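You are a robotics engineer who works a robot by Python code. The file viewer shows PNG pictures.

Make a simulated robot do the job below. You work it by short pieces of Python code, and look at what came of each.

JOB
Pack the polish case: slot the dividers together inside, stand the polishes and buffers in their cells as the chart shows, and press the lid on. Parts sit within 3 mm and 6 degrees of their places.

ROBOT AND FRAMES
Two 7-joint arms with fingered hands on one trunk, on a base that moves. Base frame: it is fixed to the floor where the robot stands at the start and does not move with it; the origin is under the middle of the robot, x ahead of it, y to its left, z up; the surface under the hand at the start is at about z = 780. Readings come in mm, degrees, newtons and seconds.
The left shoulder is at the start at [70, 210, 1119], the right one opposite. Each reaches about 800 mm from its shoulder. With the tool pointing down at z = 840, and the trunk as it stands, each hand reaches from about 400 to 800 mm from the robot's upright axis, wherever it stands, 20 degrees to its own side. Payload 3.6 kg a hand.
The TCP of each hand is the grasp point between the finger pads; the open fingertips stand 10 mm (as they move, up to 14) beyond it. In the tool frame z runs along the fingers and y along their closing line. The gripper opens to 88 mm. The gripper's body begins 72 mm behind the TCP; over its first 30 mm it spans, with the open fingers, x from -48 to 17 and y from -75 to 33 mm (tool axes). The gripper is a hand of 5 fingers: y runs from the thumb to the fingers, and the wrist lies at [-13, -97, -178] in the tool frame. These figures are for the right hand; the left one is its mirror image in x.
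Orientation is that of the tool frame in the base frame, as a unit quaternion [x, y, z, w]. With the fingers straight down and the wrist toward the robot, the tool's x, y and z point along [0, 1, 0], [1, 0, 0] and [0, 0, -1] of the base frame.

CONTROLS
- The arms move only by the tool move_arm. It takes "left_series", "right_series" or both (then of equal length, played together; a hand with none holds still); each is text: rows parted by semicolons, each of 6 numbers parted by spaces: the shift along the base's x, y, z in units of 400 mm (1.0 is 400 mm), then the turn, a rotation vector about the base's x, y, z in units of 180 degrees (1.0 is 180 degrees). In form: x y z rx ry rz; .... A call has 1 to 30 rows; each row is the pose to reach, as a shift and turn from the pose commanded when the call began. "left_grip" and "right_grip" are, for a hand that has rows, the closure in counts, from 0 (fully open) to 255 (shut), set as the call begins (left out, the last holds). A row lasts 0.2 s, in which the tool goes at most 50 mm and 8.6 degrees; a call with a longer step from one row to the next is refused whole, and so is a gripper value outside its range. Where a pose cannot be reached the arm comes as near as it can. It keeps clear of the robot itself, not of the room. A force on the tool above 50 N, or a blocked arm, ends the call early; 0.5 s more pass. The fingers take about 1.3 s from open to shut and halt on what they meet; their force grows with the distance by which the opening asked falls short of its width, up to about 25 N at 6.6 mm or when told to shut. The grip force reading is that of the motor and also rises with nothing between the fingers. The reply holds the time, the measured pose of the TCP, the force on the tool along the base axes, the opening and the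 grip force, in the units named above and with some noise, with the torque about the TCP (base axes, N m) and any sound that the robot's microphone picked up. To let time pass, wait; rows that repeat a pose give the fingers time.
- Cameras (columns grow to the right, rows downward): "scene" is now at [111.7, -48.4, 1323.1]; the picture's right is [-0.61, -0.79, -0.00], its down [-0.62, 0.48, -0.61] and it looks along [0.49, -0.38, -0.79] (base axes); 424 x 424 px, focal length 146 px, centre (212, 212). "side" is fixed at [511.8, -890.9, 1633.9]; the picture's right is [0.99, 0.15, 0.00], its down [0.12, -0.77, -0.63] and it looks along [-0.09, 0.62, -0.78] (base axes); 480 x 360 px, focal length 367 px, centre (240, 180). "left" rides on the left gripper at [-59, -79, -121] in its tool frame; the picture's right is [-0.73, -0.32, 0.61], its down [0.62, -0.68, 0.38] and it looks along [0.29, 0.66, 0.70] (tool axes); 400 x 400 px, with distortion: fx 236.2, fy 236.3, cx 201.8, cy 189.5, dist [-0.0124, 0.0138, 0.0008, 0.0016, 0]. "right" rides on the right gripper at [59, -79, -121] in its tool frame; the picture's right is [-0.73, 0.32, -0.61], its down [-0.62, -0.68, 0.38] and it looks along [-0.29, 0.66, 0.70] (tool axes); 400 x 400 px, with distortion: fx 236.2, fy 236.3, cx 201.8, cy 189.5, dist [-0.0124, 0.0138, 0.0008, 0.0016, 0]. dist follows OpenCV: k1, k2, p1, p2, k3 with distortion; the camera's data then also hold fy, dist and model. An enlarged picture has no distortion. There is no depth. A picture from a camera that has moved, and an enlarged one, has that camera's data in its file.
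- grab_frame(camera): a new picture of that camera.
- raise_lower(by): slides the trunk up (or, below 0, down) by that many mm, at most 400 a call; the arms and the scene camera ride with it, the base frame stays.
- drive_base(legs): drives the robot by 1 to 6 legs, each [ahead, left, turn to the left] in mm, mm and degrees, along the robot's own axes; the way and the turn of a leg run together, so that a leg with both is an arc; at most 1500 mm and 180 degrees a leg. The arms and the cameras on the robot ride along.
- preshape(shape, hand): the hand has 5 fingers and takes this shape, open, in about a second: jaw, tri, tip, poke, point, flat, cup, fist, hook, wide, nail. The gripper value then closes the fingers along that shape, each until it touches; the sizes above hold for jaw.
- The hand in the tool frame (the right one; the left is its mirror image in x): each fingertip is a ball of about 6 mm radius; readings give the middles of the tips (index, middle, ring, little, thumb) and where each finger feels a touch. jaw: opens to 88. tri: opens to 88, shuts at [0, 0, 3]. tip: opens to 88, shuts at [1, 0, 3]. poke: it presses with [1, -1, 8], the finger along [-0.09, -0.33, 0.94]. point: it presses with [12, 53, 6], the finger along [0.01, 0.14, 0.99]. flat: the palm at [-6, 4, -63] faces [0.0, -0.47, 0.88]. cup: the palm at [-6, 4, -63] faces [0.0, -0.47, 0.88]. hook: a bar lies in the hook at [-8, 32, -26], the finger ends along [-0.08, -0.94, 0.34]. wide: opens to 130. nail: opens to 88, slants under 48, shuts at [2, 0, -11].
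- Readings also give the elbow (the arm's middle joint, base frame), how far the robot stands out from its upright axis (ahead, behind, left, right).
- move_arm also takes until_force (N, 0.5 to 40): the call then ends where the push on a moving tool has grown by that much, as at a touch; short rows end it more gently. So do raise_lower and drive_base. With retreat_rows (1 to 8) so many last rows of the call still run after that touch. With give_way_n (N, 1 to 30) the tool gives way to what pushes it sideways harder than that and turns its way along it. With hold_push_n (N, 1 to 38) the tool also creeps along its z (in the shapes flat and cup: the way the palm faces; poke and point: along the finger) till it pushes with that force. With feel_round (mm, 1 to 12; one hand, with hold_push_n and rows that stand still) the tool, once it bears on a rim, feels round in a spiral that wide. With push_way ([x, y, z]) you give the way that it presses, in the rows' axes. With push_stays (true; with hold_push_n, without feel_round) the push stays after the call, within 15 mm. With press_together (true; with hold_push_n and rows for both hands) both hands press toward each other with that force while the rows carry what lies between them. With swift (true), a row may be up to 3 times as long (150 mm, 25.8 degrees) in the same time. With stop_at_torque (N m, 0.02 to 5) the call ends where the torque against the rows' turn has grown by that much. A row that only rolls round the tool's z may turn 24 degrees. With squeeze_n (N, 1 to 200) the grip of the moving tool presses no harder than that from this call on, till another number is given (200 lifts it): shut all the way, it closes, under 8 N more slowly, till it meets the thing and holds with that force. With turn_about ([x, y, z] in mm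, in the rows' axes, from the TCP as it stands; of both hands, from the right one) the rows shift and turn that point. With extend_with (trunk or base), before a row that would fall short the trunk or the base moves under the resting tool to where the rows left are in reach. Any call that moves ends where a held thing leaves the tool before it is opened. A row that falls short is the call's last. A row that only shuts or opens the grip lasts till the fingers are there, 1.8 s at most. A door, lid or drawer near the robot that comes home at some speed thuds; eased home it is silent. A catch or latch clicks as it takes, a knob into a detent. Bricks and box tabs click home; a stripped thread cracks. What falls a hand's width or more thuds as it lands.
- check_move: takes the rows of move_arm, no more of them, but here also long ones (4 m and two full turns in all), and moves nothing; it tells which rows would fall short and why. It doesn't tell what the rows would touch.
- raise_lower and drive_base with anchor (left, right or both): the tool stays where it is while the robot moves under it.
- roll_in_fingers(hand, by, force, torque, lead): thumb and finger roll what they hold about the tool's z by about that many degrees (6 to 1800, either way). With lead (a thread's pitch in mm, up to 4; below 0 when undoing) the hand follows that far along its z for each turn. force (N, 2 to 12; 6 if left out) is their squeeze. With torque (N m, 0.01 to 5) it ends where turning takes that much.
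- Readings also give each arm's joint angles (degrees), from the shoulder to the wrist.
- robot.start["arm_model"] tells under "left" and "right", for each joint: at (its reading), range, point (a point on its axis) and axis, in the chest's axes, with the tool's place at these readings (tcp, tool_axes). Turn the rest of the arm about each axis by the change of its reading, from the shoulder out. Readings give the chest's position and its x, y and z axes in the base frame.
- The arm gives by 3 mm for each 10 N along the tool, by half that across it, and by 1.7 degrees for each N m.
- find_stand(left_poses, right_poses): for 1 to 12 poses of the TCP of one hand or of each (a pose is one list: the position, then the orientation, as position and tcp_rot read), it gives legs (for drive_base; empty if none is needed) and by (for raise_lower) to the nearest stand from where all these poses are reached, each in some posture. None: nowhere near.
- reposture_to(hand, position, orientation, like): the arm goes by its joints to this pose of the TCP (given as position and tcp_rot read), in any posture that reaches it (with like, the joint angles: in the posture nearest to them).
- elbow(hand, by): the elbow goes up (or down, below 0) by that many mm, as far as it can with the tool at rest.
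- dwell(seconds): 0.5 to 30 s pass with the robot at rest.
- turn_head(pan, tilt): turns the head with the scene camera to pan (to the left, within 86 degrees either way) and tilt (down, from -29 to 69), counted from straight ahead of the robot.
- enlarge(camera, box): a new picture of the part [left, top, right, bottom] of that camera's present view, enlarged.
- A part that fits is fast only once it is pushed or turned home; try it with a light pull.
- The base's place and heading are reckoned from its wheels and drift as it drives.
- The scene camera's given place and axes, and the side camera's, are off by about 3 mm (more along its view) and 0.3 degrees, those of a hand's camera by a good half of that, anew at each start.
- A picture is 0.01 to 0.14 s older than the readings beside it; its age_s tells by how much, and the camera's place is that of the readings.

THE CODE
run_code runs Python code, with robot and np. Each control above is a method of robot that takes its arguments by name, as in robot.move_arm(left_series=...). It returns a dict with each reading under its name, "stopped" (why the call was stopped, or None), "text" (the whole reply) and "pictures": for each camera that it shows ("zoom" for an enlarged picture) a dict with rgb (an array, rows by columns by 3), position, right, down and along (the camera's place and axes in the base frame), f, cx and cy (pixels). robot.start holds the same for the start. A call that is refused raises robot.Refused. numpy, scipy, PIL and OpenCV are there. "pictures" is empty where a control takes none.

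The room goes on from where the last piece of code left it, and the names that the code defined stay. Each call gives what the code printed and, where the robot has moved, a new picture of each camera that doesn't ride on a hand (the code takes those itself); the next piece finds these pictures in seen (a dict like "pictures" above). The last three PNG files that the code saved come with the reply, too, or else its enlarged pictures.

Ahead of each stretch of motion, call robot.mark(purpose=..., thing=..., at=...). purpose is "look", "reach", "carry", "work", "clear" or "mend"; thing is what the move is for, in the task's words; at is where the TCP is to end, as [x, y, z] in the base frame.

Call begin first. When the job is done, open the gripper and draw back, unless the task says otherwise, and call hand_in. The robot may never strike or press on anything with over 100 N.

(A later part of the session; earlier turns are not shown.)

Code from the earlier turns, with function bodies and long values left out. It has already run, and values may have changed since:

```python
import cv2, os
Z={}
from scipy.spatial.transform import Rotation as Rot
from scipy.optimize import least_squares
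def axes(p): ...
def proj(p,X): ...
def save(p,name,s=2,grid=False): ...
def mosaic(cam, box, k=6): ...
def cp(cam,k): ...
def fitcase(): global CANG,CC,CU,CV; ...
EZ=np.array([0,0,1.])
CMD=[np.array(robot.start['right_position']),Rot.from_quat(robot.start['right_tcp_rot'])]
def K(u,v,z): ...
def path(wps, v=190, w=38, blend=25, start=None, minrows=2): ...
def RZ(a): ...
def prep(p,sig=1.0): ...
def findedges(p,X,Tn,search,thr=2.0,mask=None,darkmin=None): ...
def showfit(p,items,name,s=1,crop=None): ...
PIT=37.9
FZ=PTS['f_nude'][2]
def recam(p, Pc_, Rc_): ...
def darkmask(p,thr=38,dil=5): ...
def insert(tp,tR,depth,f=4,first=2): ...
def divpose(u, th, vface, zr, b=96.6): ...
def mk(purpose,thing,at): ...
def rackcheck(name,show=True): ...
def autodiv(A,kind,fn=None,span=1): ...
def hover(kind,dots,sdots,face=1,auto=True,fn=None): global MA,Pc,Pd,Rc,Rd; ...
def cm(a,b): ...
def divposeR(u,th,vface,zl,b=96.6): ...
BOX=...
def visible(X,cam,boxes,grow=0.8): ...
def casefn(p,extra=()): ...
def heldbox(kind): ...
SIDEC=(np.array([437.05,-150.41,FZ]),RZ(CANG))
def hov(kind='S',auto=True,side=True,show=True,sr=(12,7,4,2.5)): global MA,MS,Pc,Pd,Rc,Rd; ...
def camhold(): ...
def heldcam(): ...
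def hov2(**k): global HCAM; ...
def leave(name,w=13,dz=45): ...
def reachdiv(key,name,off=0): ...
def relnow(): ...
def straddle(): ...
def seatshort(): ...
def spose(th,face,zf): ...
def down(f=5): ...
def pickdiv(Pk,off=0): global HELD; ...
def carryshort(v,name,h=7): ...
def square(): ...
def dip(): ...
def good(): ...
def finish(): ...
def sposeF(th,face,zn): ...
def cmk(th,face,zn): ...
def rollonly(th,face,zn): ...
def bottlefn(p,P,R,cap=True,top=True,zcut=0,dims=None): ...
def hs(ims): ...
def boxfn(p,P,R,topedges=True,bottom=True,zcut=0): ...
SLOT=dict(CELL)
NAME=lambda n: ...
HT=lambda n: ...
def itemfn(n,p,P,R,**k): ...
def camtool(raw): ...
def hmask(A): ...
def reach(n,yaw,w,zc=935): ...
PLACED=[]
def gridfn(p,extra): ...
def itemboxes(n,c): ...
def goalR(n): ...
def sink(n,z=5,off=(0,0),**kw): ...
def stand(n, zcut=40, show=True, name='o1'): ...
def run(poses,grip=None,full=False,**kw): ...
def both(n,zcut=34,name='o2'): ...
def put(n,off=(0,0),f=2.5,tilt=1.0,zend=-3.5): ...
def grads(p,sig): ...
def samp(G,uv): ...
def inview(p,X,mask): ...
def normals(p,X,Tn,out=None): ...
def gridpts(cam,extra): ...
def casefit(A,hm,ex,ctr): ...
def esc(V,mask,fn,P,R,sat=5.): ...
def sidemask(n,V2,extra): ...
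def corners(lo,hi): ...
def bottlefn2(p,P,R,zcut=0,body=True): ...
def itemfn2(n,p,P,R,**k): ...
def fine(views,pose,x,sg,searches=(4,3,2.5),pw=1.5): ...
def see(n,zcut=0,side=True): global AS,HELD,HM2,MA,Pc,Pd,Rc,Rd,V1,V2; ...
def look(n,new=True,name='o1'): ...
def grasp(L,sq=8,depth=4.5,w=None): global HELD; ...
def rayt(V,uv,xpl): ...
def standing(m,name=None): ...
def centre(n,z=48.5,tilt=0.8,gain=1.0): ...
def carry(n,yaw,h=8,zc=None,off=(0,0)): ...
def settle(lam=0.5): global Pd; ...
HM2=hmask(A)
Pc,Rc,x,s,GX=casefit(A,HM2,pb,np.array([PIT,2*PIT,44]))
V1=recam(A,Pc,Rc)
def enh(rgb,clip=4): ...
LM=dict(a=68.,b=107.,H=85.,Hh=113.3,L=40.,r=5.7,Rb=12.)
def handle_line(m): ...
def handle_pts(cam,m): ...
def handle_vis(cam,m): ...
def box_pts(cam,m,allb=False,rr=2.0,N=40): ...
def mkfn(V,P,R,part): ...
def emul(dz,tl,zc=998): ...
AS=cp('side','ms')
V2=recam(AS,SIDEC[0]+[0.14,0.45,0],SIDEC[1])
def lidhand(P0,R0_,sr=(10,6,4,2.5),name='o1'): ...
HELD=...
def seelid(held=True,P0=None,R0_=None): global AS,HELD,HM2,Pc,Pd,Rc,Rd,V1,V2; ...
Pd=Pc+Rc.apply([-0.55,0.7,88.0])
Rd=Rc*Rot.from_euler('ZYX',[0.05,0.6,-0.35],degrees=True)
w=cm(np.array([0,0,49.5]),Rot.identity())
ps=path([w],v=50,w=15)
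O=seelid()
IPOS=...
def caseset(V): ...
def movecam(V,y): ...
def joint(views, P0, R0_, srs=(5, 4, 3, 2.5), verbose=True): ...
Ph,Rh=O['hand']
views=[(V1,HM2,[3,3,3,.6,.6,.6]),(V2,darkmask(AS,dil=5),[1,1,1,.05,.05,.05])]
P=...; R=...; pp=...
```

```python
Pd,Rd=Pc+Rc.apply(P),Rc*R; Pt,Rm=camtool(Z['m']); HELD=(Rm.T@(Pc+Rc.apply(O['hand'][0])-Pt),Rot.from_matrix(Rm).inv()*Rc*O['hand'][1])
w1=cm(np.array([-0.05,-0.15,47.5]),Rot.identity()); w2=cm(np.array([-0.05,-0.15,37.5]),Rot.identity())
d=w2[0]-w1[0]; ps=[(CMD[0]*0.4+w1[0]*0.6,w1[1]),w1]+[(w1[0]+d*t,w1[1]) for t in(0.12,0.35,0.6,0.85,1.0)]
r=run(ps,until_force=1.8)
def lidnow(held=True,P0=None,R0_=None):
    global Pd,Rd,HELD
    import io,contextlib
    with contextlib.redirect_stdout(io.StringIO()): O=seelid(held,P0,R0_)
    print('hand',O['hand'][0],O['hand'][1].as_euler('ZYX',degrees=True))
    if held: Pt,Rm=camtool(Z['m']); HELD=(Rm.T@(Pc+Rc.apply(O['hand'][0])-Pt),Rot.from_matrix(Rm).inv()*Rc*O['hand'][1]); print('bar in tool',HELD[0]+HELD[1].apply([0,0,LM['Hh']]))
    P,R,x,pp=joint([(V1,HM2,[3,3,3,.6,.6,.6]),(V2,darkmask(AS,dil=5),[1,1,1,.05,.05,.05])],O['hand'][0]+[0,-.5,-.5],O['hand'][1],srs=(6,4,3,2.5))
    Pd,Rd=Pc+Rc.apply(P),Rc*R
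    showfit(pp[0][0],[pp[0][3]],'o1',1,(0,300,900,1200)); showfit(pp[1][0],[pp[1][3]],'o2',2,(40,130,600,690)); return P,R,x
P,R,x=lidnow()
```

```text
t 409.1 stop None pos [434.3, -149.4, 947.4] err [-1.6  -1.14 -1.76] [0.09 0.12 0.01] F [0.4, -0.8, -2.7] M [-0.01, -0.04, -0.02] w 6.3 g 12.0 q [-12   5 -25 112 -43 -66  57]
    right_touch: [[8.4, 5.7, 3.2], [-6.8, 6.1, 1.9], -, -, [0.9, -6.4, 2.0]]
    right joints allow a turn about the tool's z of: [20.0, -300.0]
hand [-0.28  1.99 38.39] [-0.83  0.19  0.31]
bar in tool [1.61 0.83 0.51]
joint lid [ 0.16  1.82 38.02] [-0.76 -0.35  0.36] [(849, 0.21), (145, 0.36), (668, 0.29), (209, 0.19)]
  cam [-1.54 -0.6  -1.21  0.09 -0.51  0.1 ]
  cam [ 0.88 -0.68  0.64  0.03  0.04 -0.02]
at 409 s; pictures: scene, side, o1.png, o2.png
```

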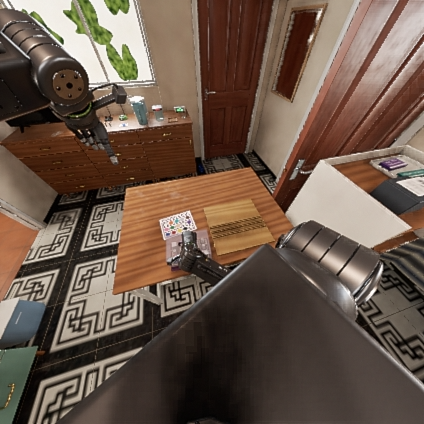

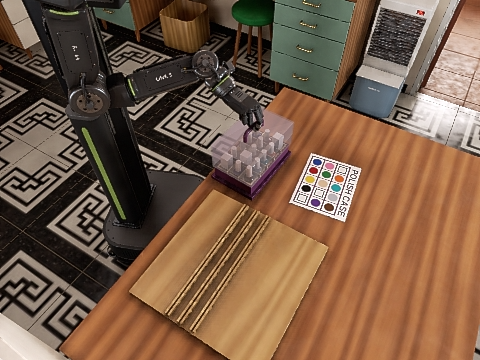

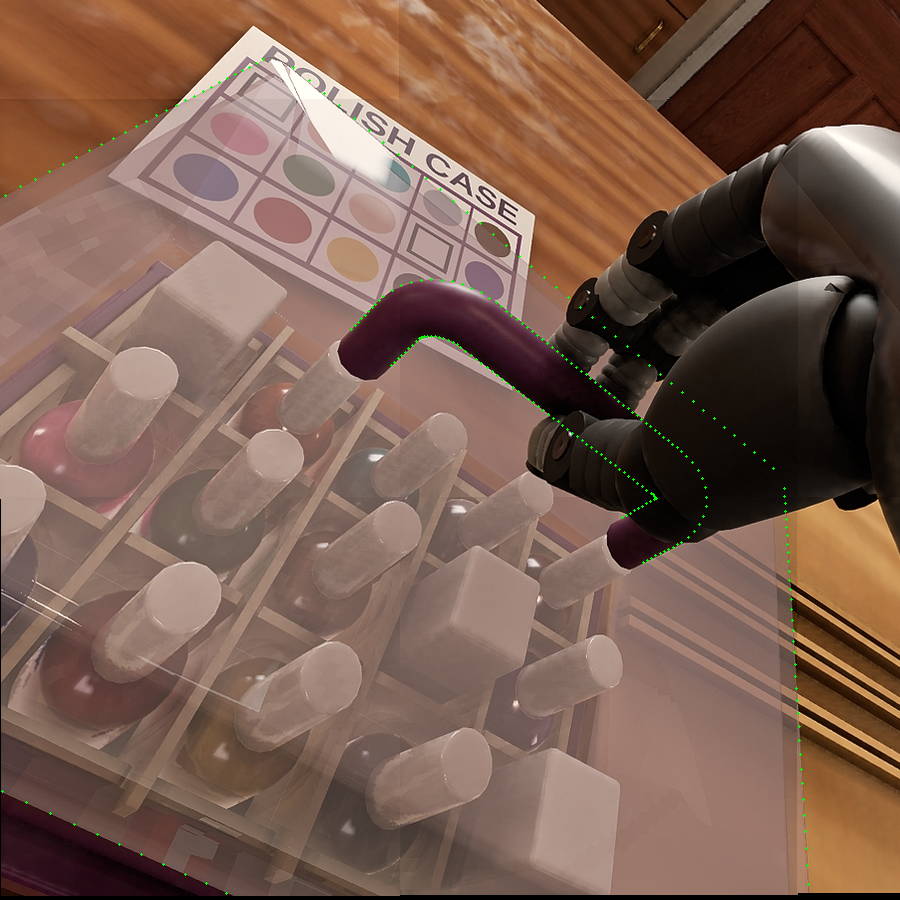

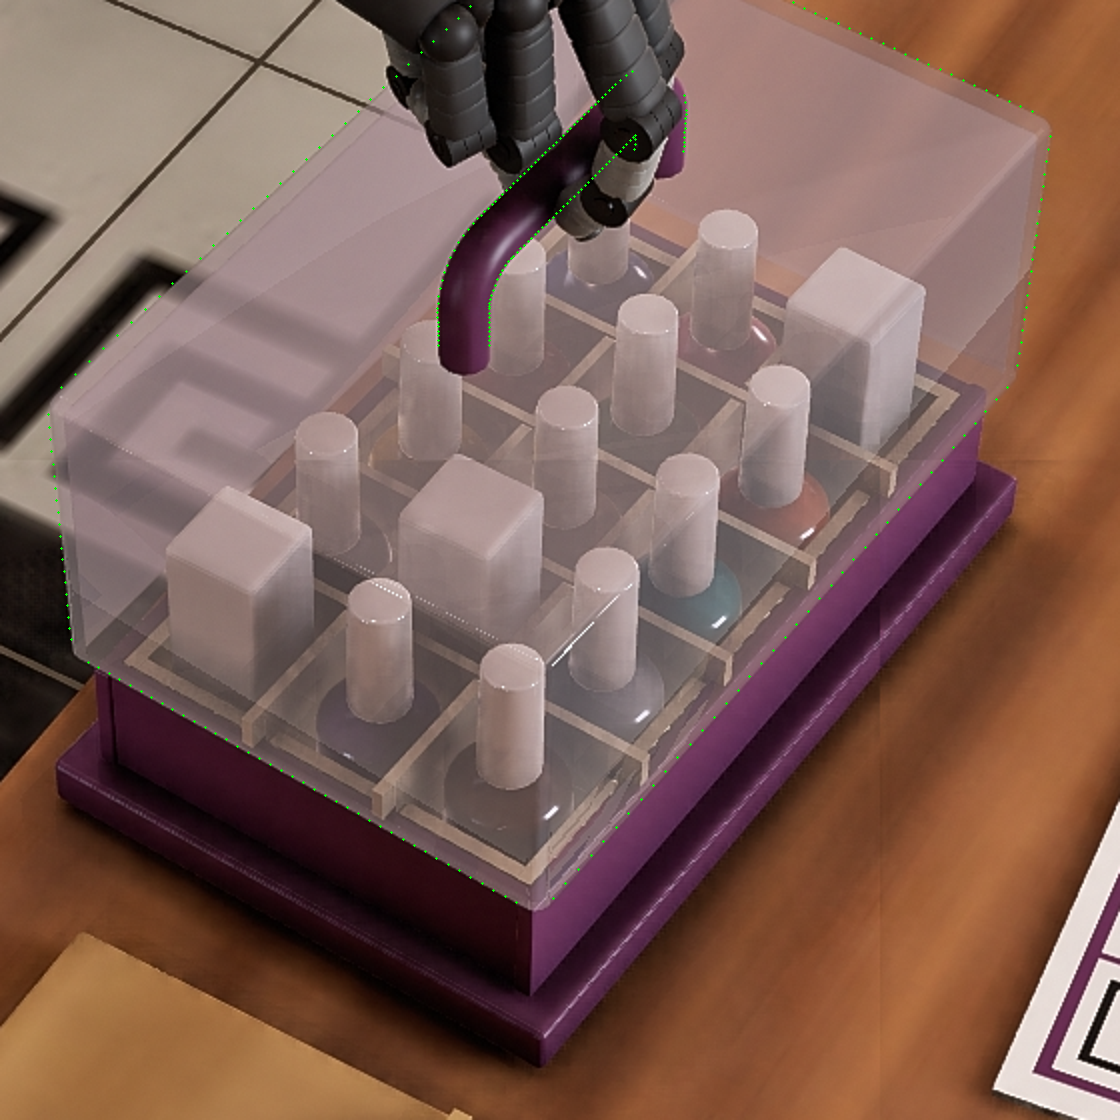

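```python
b=Rot.from_euler('ZYX',[-0.15,-0.15,0.2],degrees=True)
w1=cm(np.array([0.05,0.6,36.5]),b); w2=cm(np.array([0.05,0.6,24]),b)
d=w2[0]-w1[0]; ps=[w1]+[(w1[0]+d*t,w1[1]) for t in(0.1,0.3,0.55,0.8,1.0)]
r=run(ps,until_force=1.8); P,R,x=lidnow()
```

```text
t 410.9 stop None pos [436.0, -149.5, 933.2] err [ 0.13 -0.25 -1.95] [ 0.26  0.02 -0.02] F [-0.1, 0.2, -2.6] M [0.0, 0.0, 0.01] w 6.3 g 12.0 q [-10   9 -28 110 -42 -67  62]
    right_touch: [[8.1, 5.7, 3.1], [-7.2, 6.5, 1.8], -, -, [1.0, -6.1, 2.5]]
    right joints allow a turn about the tool's z of: [30.0, -300.0]
hand [-0.69  0.33 24.58] [-0.5   0.39  0.15]
bar in tool [1.3  0.71 0.49]
joint lid [-0.02  0.23 24.21] [-0.29 -0.27  0.22] [(814, 0.2), (145, 0.36), (681, 0.27), (194, 0.22)]
  cam [-1.88 -0.65 -1.46  0.09 -0.64  0.15]
  cam [ 0.67 -0.59  0.46  0.04  0.04 -0.02]
at 411 s; pictures: scene, side, o1.png, o2.png
```

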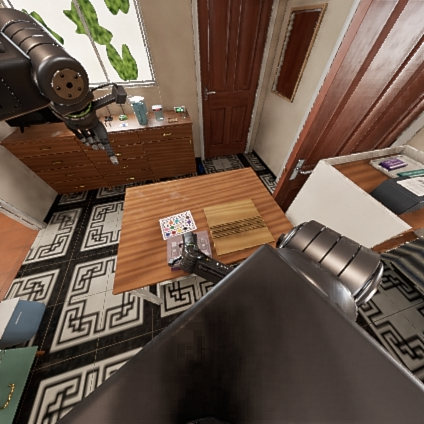

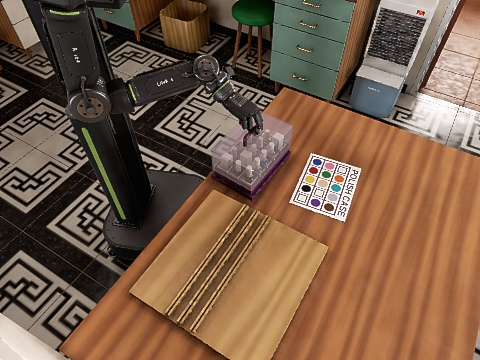

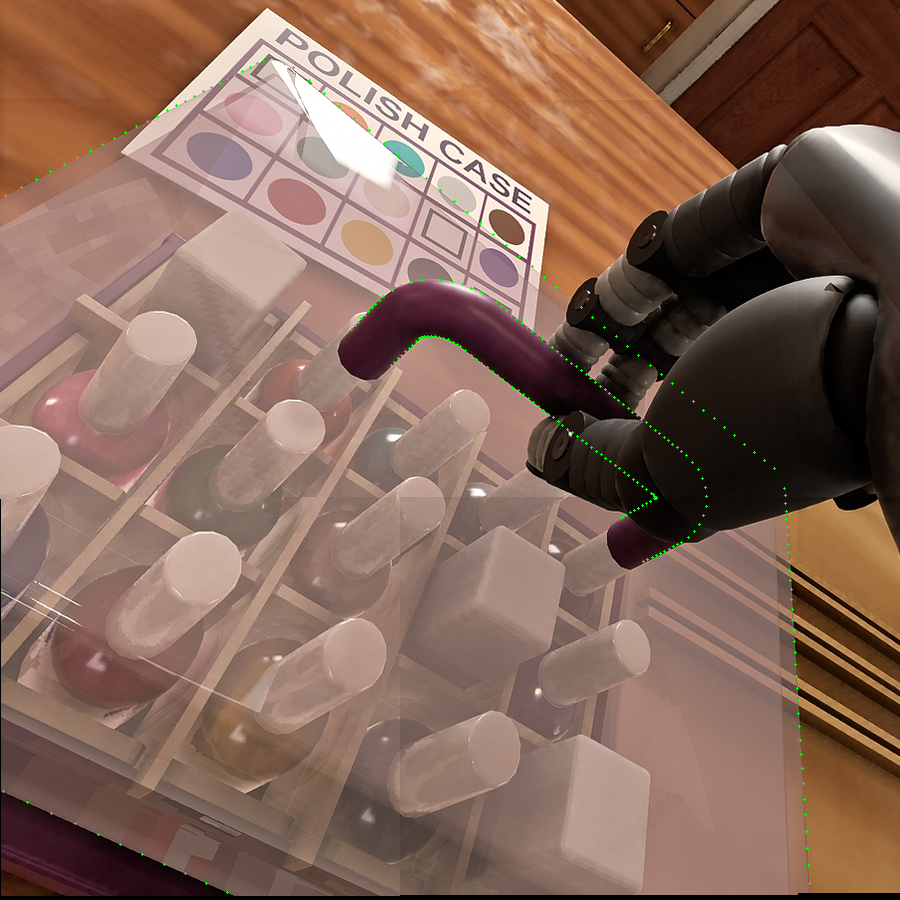

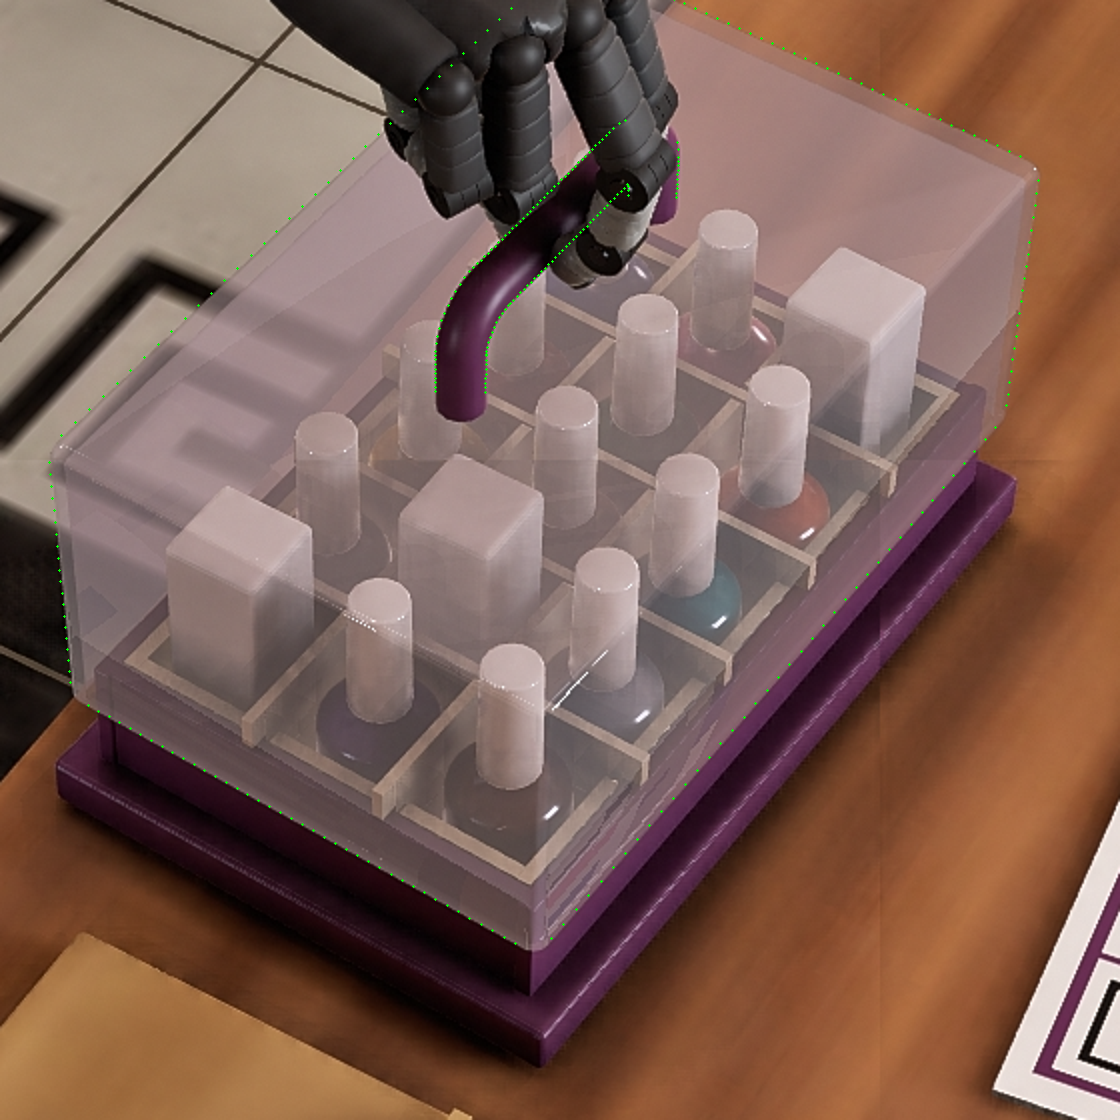

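```python
mk('work','lid',K(0,0,908))
p=CMD[0].copy(); R_=RZ(0.2)*CMD[1]
ps=path([(p-EZ*32,R_)],v=22,w=15); r=run(ps,until_force=8,full=True); P,R,x=lidnow()
```

```text
t 413.5 stop stopped in row 11 (right hand): the force on the tool changed by as much as was asked; the commanded pose now lies on the row's line, as far along as the tool got pos [435.1, -150.0, 908.9] err [0. 0. 0.] [0. 0. 0.] F [-0.4, -0.1, -0.4] M [0.01, -0.02, -0.03] w 6.4 g 12.1 q [ -9  11 -30 104 -43 -65  68]
    clock: 413.5
    left_position: [566.1, -53.2, 1374.4]
    left_tcp_rot: [0.707, 0.708, 0.0, -0.001]
    left_ft_force: [0.1, -0.9, 0.2]
    left_torque: [-0.03, -0.01, -0.02]
    left_gripper_width: 87.7
    left_grasp_force: 0.1
    left_shape: jaw
    left_fingertips: [[-5.1, 48.9, 1.4], [8.8, 50.0, 2.7], [22.4, 49.7, 0.0], [35.7, 47.6, -16.3], [-0.6, -50.0, 0.9]]
    left_joint angles: [119.0, 7.6, -97.2, 78.2, 83.8, -80.4, 71.6]
    left_elbow: [340.2, 222.6, 1525.6]
    right_position: [435.1, -150.0, 908.9]
    right_tcp_rot: [0.839, 0.526, 0.08, 0.112]
    right_ft_force: [-0.4, -0.1, -0.4]
    right_torque: [0.01, -0.02, -0.03]
    right_gripper_width: 6.4
    right_grasp_force: 12.1
    right_shape: tri
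    right_fingertips: [[8.7, 9.2, 3.1], [-6.4, 9.2, 3.3], [-20.3, -2.8, -55.0], [-30.4, -4.4, -58.4], [0.3, -9.3, 1.6]]
    right_touch: [[7.8, 6.2, 1.9], [-7.3, 5.8, 2.0], -, -, [0.7, -5.3, -0.1]]
    right_joint angles: [-8.7, 10.6, -30.2, 104.5, -42.8, -65.1, 68.3]
    right_elbow: [48.6, -251.7, 1076.3]
    right joints allow a turn about the tool's z of: [40.0, -300.0]
    trunk travel left (down, up): [-915.0, 25.0]
    robot x, y, heading: [-1.9, -3.7, 0.1]
    stands out: [630.0, 267.0, 286.0, 317.0]
    chest position: [3.2, -1.5, 1379.0]
    chest axes: [[1.0, 0.0, -0.0023], [0.0, 1.0, 0.0005], [0.0023, -0.0005, 1.0]]
    head pan, tilt: [-37.9, 51.9]
    stopped in row 11 (right hand): the force on the tool changed by as much as was asked; the commanded pose now lies on the row's line, as far along as the tool got
hand [-1.17  2.29 -1.81] [1.01 1.63 1.26]
bar in tool [-0.1   2.91  1.22]
joint lid [-1.48  3.11 -1.78] [-0.26  0.96  1.78] [(728, 0.25), (120, 0.52), (643, 0.33), (117, 0.59)]
  cam [-1.   -0.66 -0.87  0.12 -0.34  0.14]
  cam [ 0.32 -1.07  1.    0.05 -0.   -0.01]
at 414 s; pictures: scene, side, o1.png, o2.png
```

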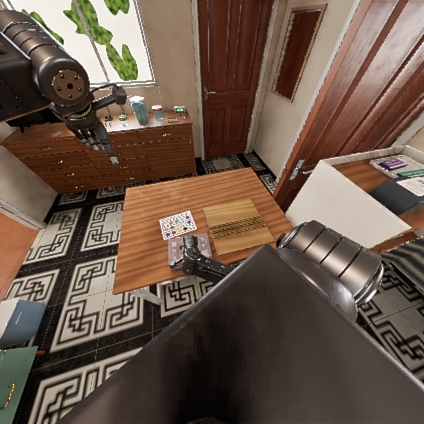

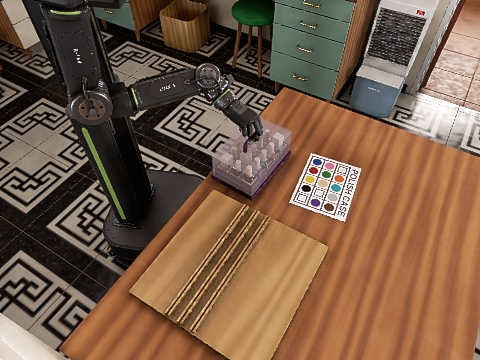

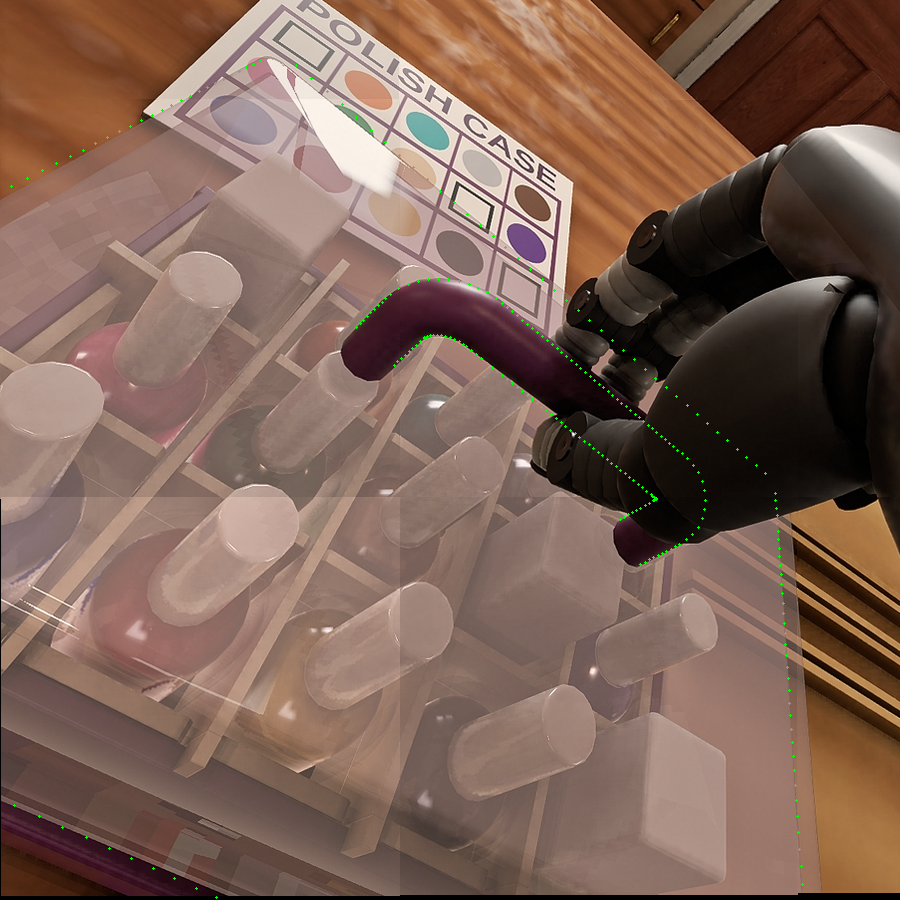

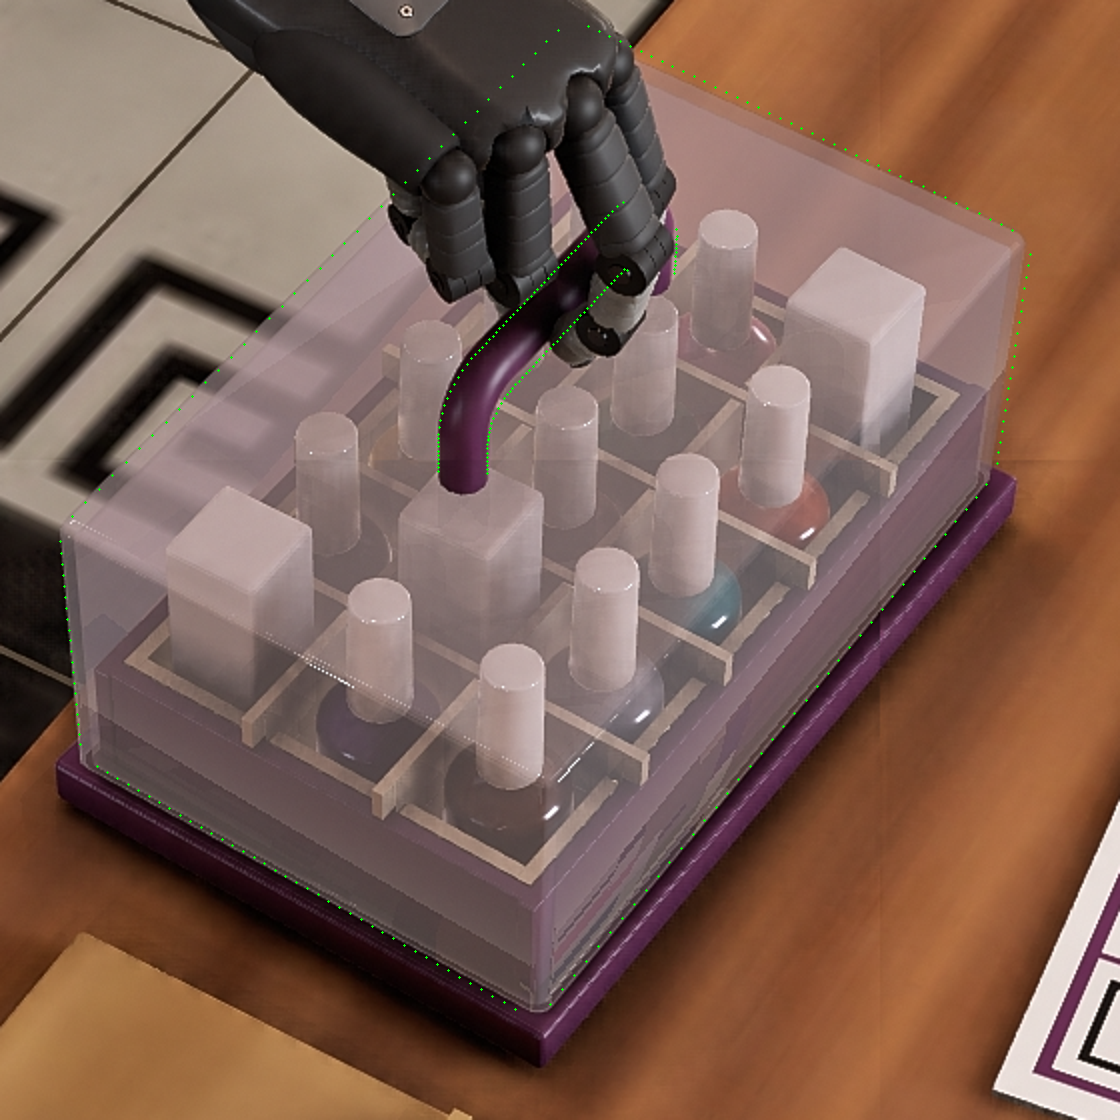

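```python
views=[(V1,HM2,[3,3,3,.6,.6,.6]),(V2,darkmask(AS,dil=5),[1,1,1,.05,.05,.05])]
V1b=movecam(V1,np.array([-1.7,-0.65,-1.3,0.1,-0.55,0.1])); views[0]=(V1b,HM2,[2,2,2,.4,.4,.4])
for z in(-1,0.5):
    P,R,x,pp=joint(views,np.array([0,0.,z]),Rot.identity(),srs=(7,5,3,2.5))
showfit(pp[0][0],[pp[0][3]],'o1',1,(0,300,900,1200)); showfit(pp[1][0],[pp[1][3]],'o2',2,(40,130,600,690))
a=enh(AS['rgb'],3); save(hs([cv2.resize(a[470:670,60:360],None,fx=3,fy=3,interpolation=cv2.INTER_CUBIC),cv2.resize(a[300:500,420:570],None,fx=3,fy=3,interpolation=cv2.INTER_CUBIC)]),'o3',1)
BEFORE=AS['rgb'].copy()
```

```text
joint lid [-0.4   0.3  -0.02] [ 0.65  0.03 -0.03] [(708, 0.24), (137, 0.32), (637, 0.3), (165, 0.31)]
  cam [ 0.49  0.2  -0.25 -0.06 -0.02  0.03]
  cam [ 0.63 -0.6   0.26  0.05  0.03 -0.02]
joint lid [-0.4   0.3  -0.03] [ 0.65  0.04 -0.03] [(709, 0.24), (137, 0.33), (636, 0.3), (165, 0.31)]
  cam [ 0.5   0.19 -0.24 -0.06 -0.01  0.03]
  cam [ 0.63 -0.6   0.27  0.05  0.03 -0.02]
at 414 s; pictures: o1.png, o2.png, o3.png
```

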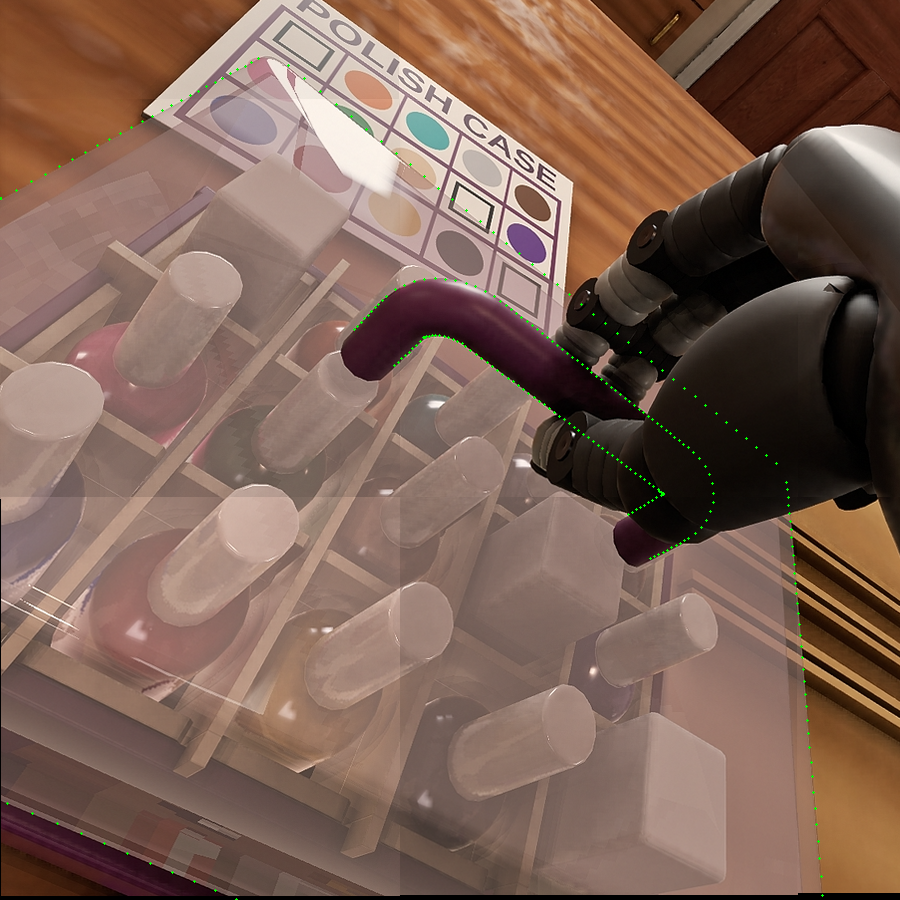

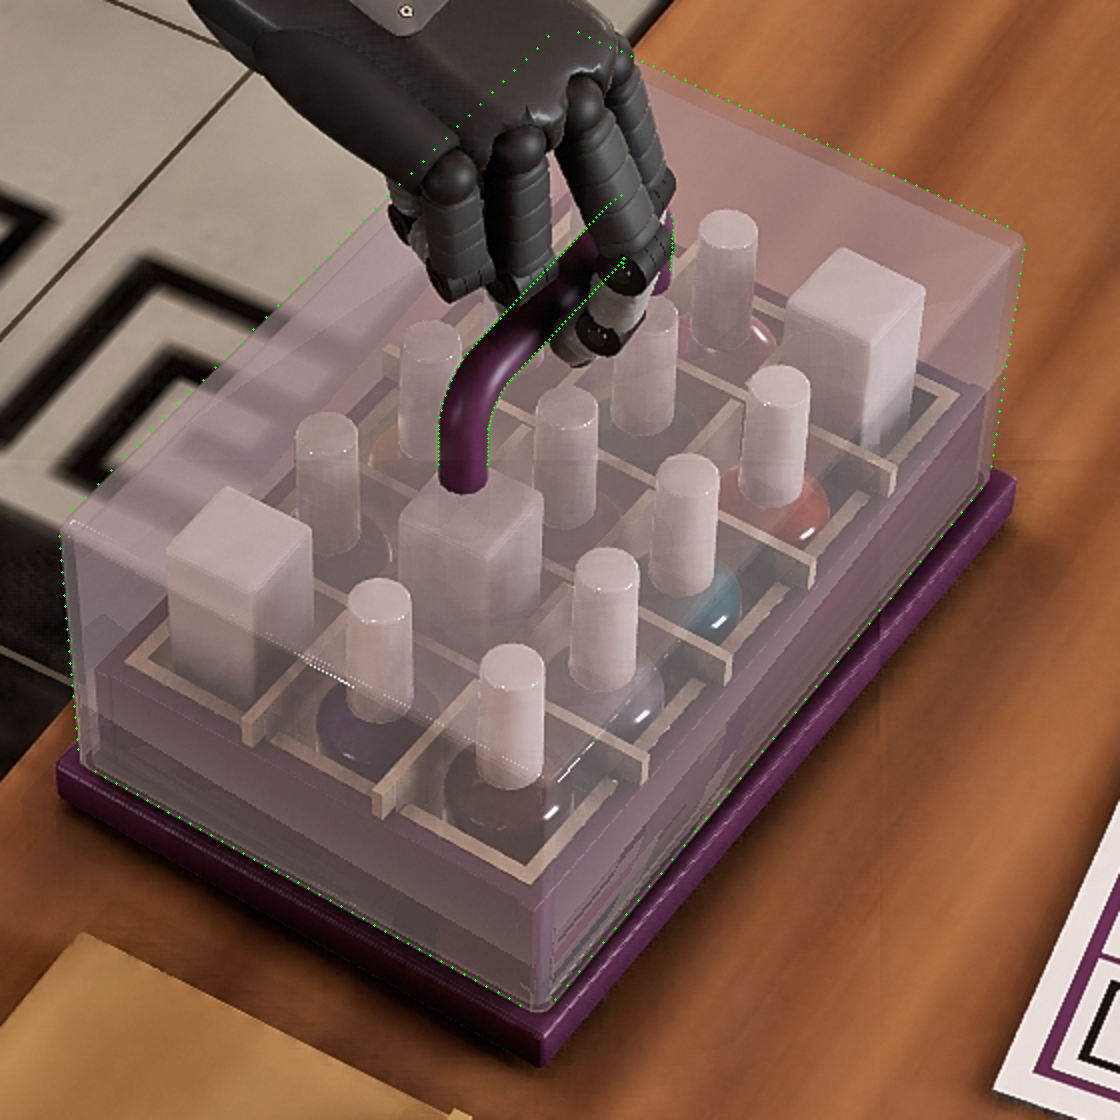

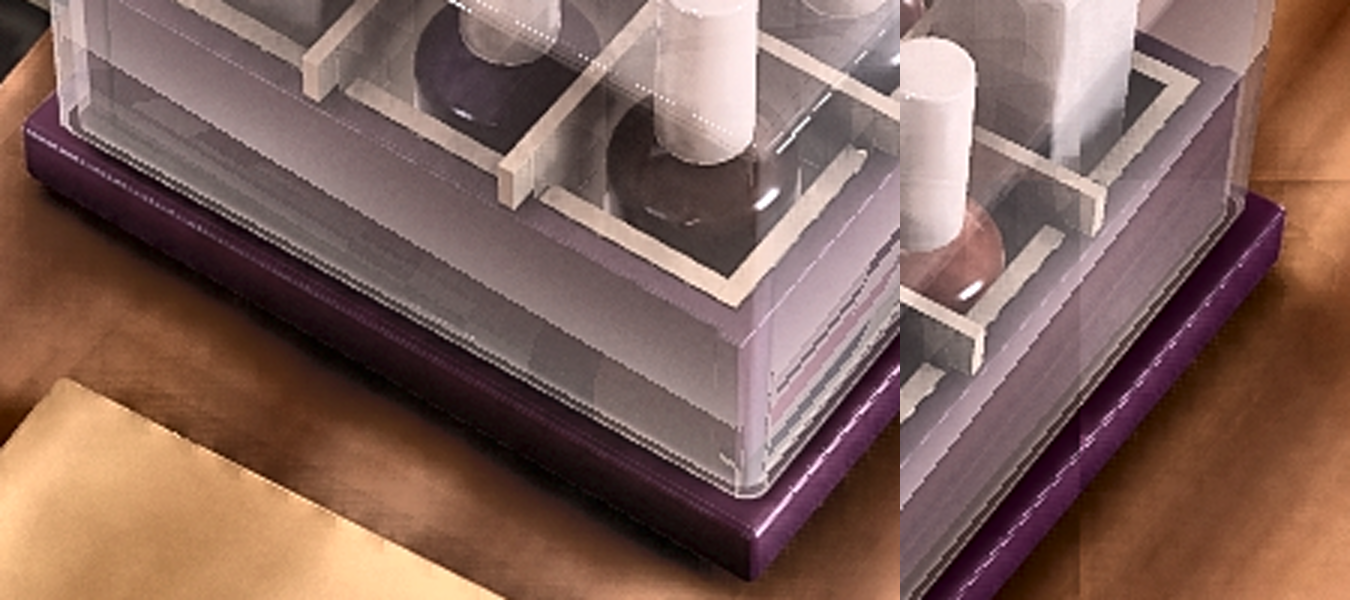

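```python
mk('work','lid',K(0,0,907))
r=run([tuple(CMD)]*10,grip=255,squeeze_n=22,hold_push_n=20,push_way=[0,0,-1],full=True)
def lidcheck():
    global V1,V2,AS,HM2,Pc,Rc
    Z['m']=mosaic('right',[0,0,400,400],k=3); A=cp('right','m'); HM2=hm=hmask(A)
    pb=sum([itemboxes(m,np.array([SLOT[m][0]*PIT,SLOT[m][1]*PIT,0])) for m in PLACED],[])
    mm=np.zeros(hm.shape,np.uint8)
    for u,v in proj(A,K(0,0,FZ)+RZ(CANG).apply(handle_line(LM)[0])): cv2.circle(mm,(int(u),int(v)),40,1,-1)
    Pc,Rc,x,s,GX=casefit(A,hm|(mm>0),pb,np.array([0,0,44.])); print('case',x,s)
    V1=recam(A,Pc,Rc); Z['ms']=mosaic('side',[200,90,310,205]); AS=cp('side','ms'); V2=recam(AS,SIDEC[0]+[0.14,0.45,0],SIDEC[1])
    V1b=movecam(V1,np.array([-1.3,-0.5,-1.3,0.05,-0.55,0.1]))
    P,R,x,pp=joint([(V1b,HM2,[2,2,2,.4,.4,.4]),(V2,darkmask(AS,dil=5),[1,1,1,.05,.05,.05])],np.array([0,0.,-0.5]),Rot.identity(),srs=(8,5,3,2.5))
    showfit(pp[0][0],[pp[0][3]],'o1',1,(0,300,900,1200)); showfit(pp[1][0],[pp[1][3]],'o2',2,(40,130,600,690)); return P,R,x
P,R,x=lidcheck()
```

```text
t 416.1 stop None pos [437.4, -148.2, 888.7] err [0. 0. 0.] [0. 0. 0.] F [4.4, 1.5, 16.2] M [0.1, -0.19, 0.04] w 1.2 g 21.5 q [ -9  10 -30 100 -45 -61  72]
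    clock: 416.1
    left_position: [565.9, -52.2, 1376.2]
    left_tcp_rot: [0.706, 0.708, -0.001, -0.001]
    left_ft_force: [-0.2, 0.9, 0.7]
    left_mean force: [-0.01, 0.11, -0.1]
    left_torque: [0.0, -0.04, -0.01]
    left_gripper_width: 87.7
    left_grasp_force: 0.0
    left_shape: jaw
    left_fingertips: [[-5.1, 48.9, 1.4], [8.8, 50.0, 2.7], [22.4, 49.7, 0.0], [35.7, 47.6, -16.3], [-0.6, -50.0, 0.9]]
    left_joint angles: [119.0, 7.6, -97.2, 78.1, 83.8, -80.4, 71.5]
    left_elbow: [340.2, 222.6, 1525.6]
    right_position: [437.4, -148.2, 888.7]
    right_tcp_rot: [0.835, 0.53, 0.09, 0.115]
    right_ft_force: [4.4, 1.5, 16.2]
    right_mean force: [1.15, -0.44, 7.39]
    right_torque: [0.1, -0.19, 0.04]
    right_gripper_width: 1.2
    right_grasp_force: 21.5
    right_shape: tri
    right_fingertips: [[4.3, 4.5, 1.5], [-7.8, -6.0, -3.5], [-20.3, -2.8, -55.0], [-30.4, -4.4, -58.4], [-0.7, 4.4, -1.5]]
    right_touch: [[4.7, 6.0, 5.3], [-8.2, 10.3, -14.4], -, -, [0.0, -0.3, -18.5]]
    right_joint angles: [-8.6, 10.3, -30.2, 99.9, -44.8, -60.7, 72.0]
    right_elbow: [50.2, -250.2, 1074.9]
    right joints allow a turn about the tool's z of: [40.0, -300.0]
    trunk travel left (down, up): [-915.0, 25.0]
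    robot x, y, heading: [-1.8, -3.6, 0.1]
    stands out: [629.0, 267.0, 287.0, 316.0]
    chest position: [1.6, 1.6, 1378.8]
    chest axes: [[1.0, 0.0003, -0.0013], [-0.0003, 1.0, -0.0003], [0.0013, 0.0003, 1.0]]
    head pan, tilt: [-37.9, 51.9]
    heard: snap
case [-0.65 -1.74 -0.14 -0.1   0.15  0.05] 0.55
joint lid [0.03 0.51 0.04] [0.63 0.04 0.01] [(672, 0.23), (135, 0.43), (630, 0.28), (166, 0.21)]
  cam [ 0.58 -0.02  0.14  0.02  0.11  0.05]
  cam [ 0.67 -0.88  0.67  0.05  0.02 -0.02]
at 416 s; pictures: scene, side, o1.png, o2.png
```

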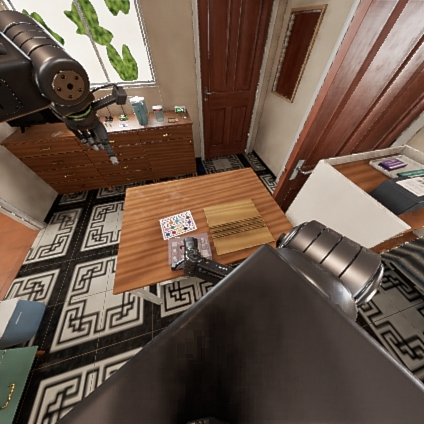

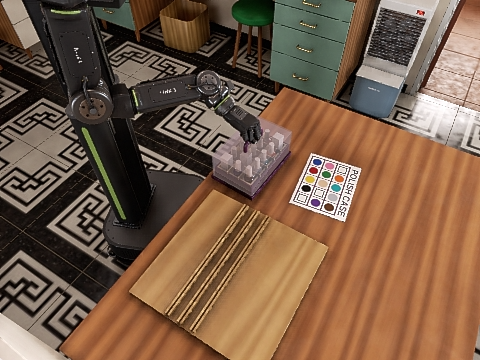

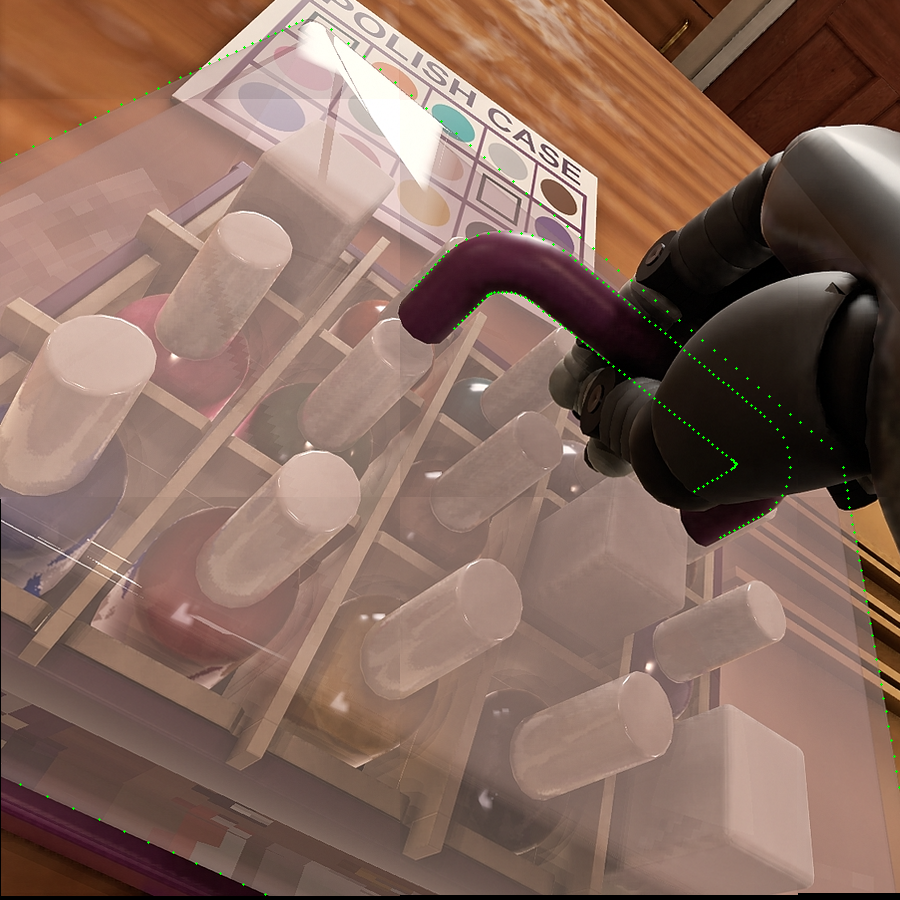

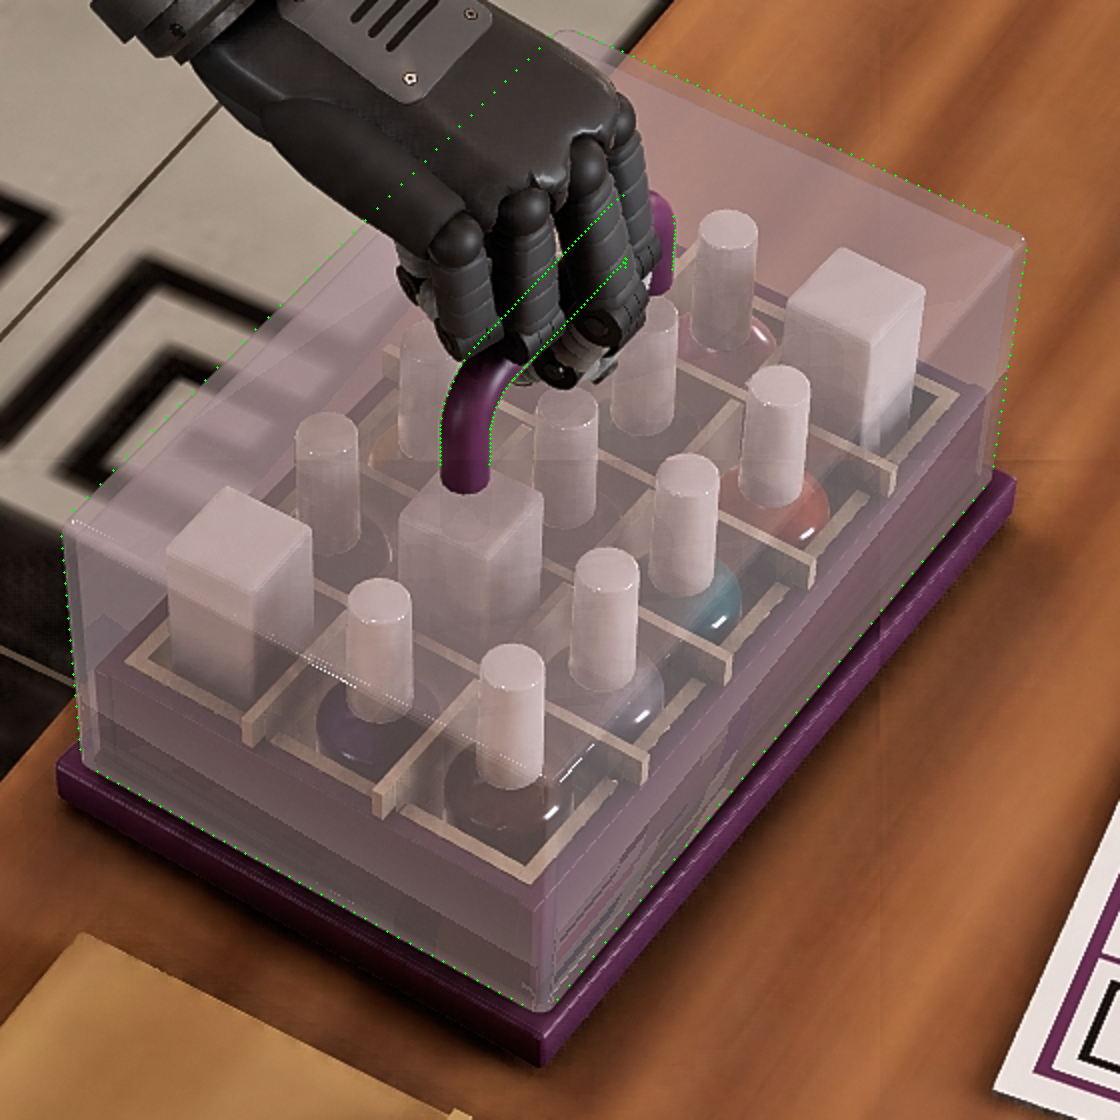

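```python
g=robot.grab_frame(camera='right'); print([l for l in g['text'].split('\n') if l.startswith(('clock','right_ft','right_pos','right_touch','right_mean','right_grasp'))])
print({m:(np.array(IPOS[m][:2])+x[-30:].reshape(15,2)[k]).round(1).tolist() for k,m in enumerate(PLACED)})
```

```text
[]
{'B1': [-0.4, -1.1], 'purple': [1.6, 0.1], 'brown': [0.2, 1.4], 'black': [-2.0, -1.2], 'B3': [0.2, 1.5], 'grey': [1.3, 1.1], 'yellow': [0.4, 1.0], 'nude': [2.3, 1.6], 'teal': [0.2, -0.3], 'red': [0.1, 0.1], 'green': [0.8, 1.5], 'orange': [2.2, -0.6], 'blue': [-0.6, 2.2], 'pink': [0.5, 0.3], 'B2': [-0.3, 1.1]}
at 416 s; pictures: none, as the robot has not moved
```

```python
r=robot.dwell(seconds=0.5); LAST=r
print([l for l in r['text'].split('\n') if l.startswith(('clock','right_ft','right_pos','right_touch','right_mean','right_grasp','heard'))])
```

```text
['clock: 416.6', 'right_position: [437.5, -148.3, 888.7]', 'right_ft_force: [5.1, 1.2, 14.8]', 'right_mean force: [4.32, 1.68, 15.37]', 'right_grasp_force: 22.1', 'right_touch: [[5.1, 6.2, 4.7], [-9.2, 10.0, -14.5], -, -, [-0.3, 0.1, -18.3]]']
at 417 s; pictures: scene, side
```

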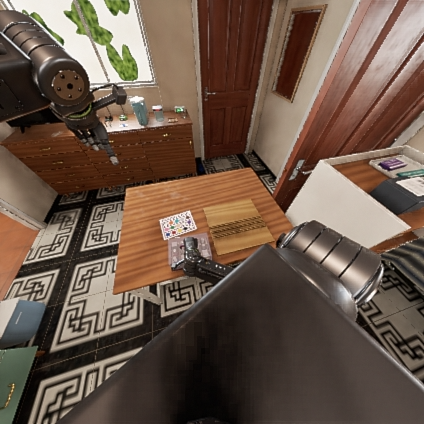

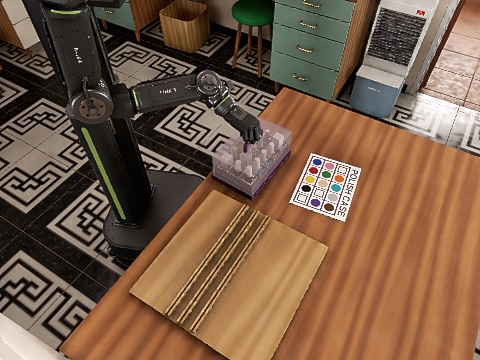

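```python
mk('work','lid',CMD[0]+EZ*6)
p=CMD[0]+np.array([0.6,0.2,6.0]); ps=[(CMD[0]+(p-CMD[0])*t,CMD[1]) for t in(0.3,0.65,0.9,1,1,1,1)]
r=run(ps); print([l for l in r['text'].split('\n') if l.startswith(('right_mean','heard'))])
P,R,x=lidcheck()
```

```text
t 418.6 stop None pos [436.2, -148.1, 889.2] err [-1.8 -0.1 -5.5] [-0.47  0.6  -0.42] F [-0.3, 0.0, 4.7] M [0.15, -0.11, 0.04] w 0.0 g 21.9 q [ -7  13 -33 100 -44 -64  74]
    right_mean force: [0.99, 0.15, 3.63]
    right_touch: [[10.2, 11.7, -16.8], [-9.6, 9.4, -14.7], -, -, [1.1, -0.2, -17.1]]
    right joints allow a turn about the tool's z of: [40.0, -300.0]
['right_mean force: [0.99, 0.15, 3.63]']
case [-0.86 -0.56 -0.19 -0.03  0.21  0.1 ] 0.53
joint lid [-0.28  0.53  0.01] [ 0.65  0.08 -0.  ] [(679, 0.26), (133, 0.44), (632, 0.31), (160, 0.26)]
  cam [ 0.05  0.43 -0.03 -0.11  0.02 -0.02]
  cam [ 0.9  -0.98  0.94  0.04  0.03  0.  ]
at 419 s; pictures: scene, side, o1.png, o2.png
```

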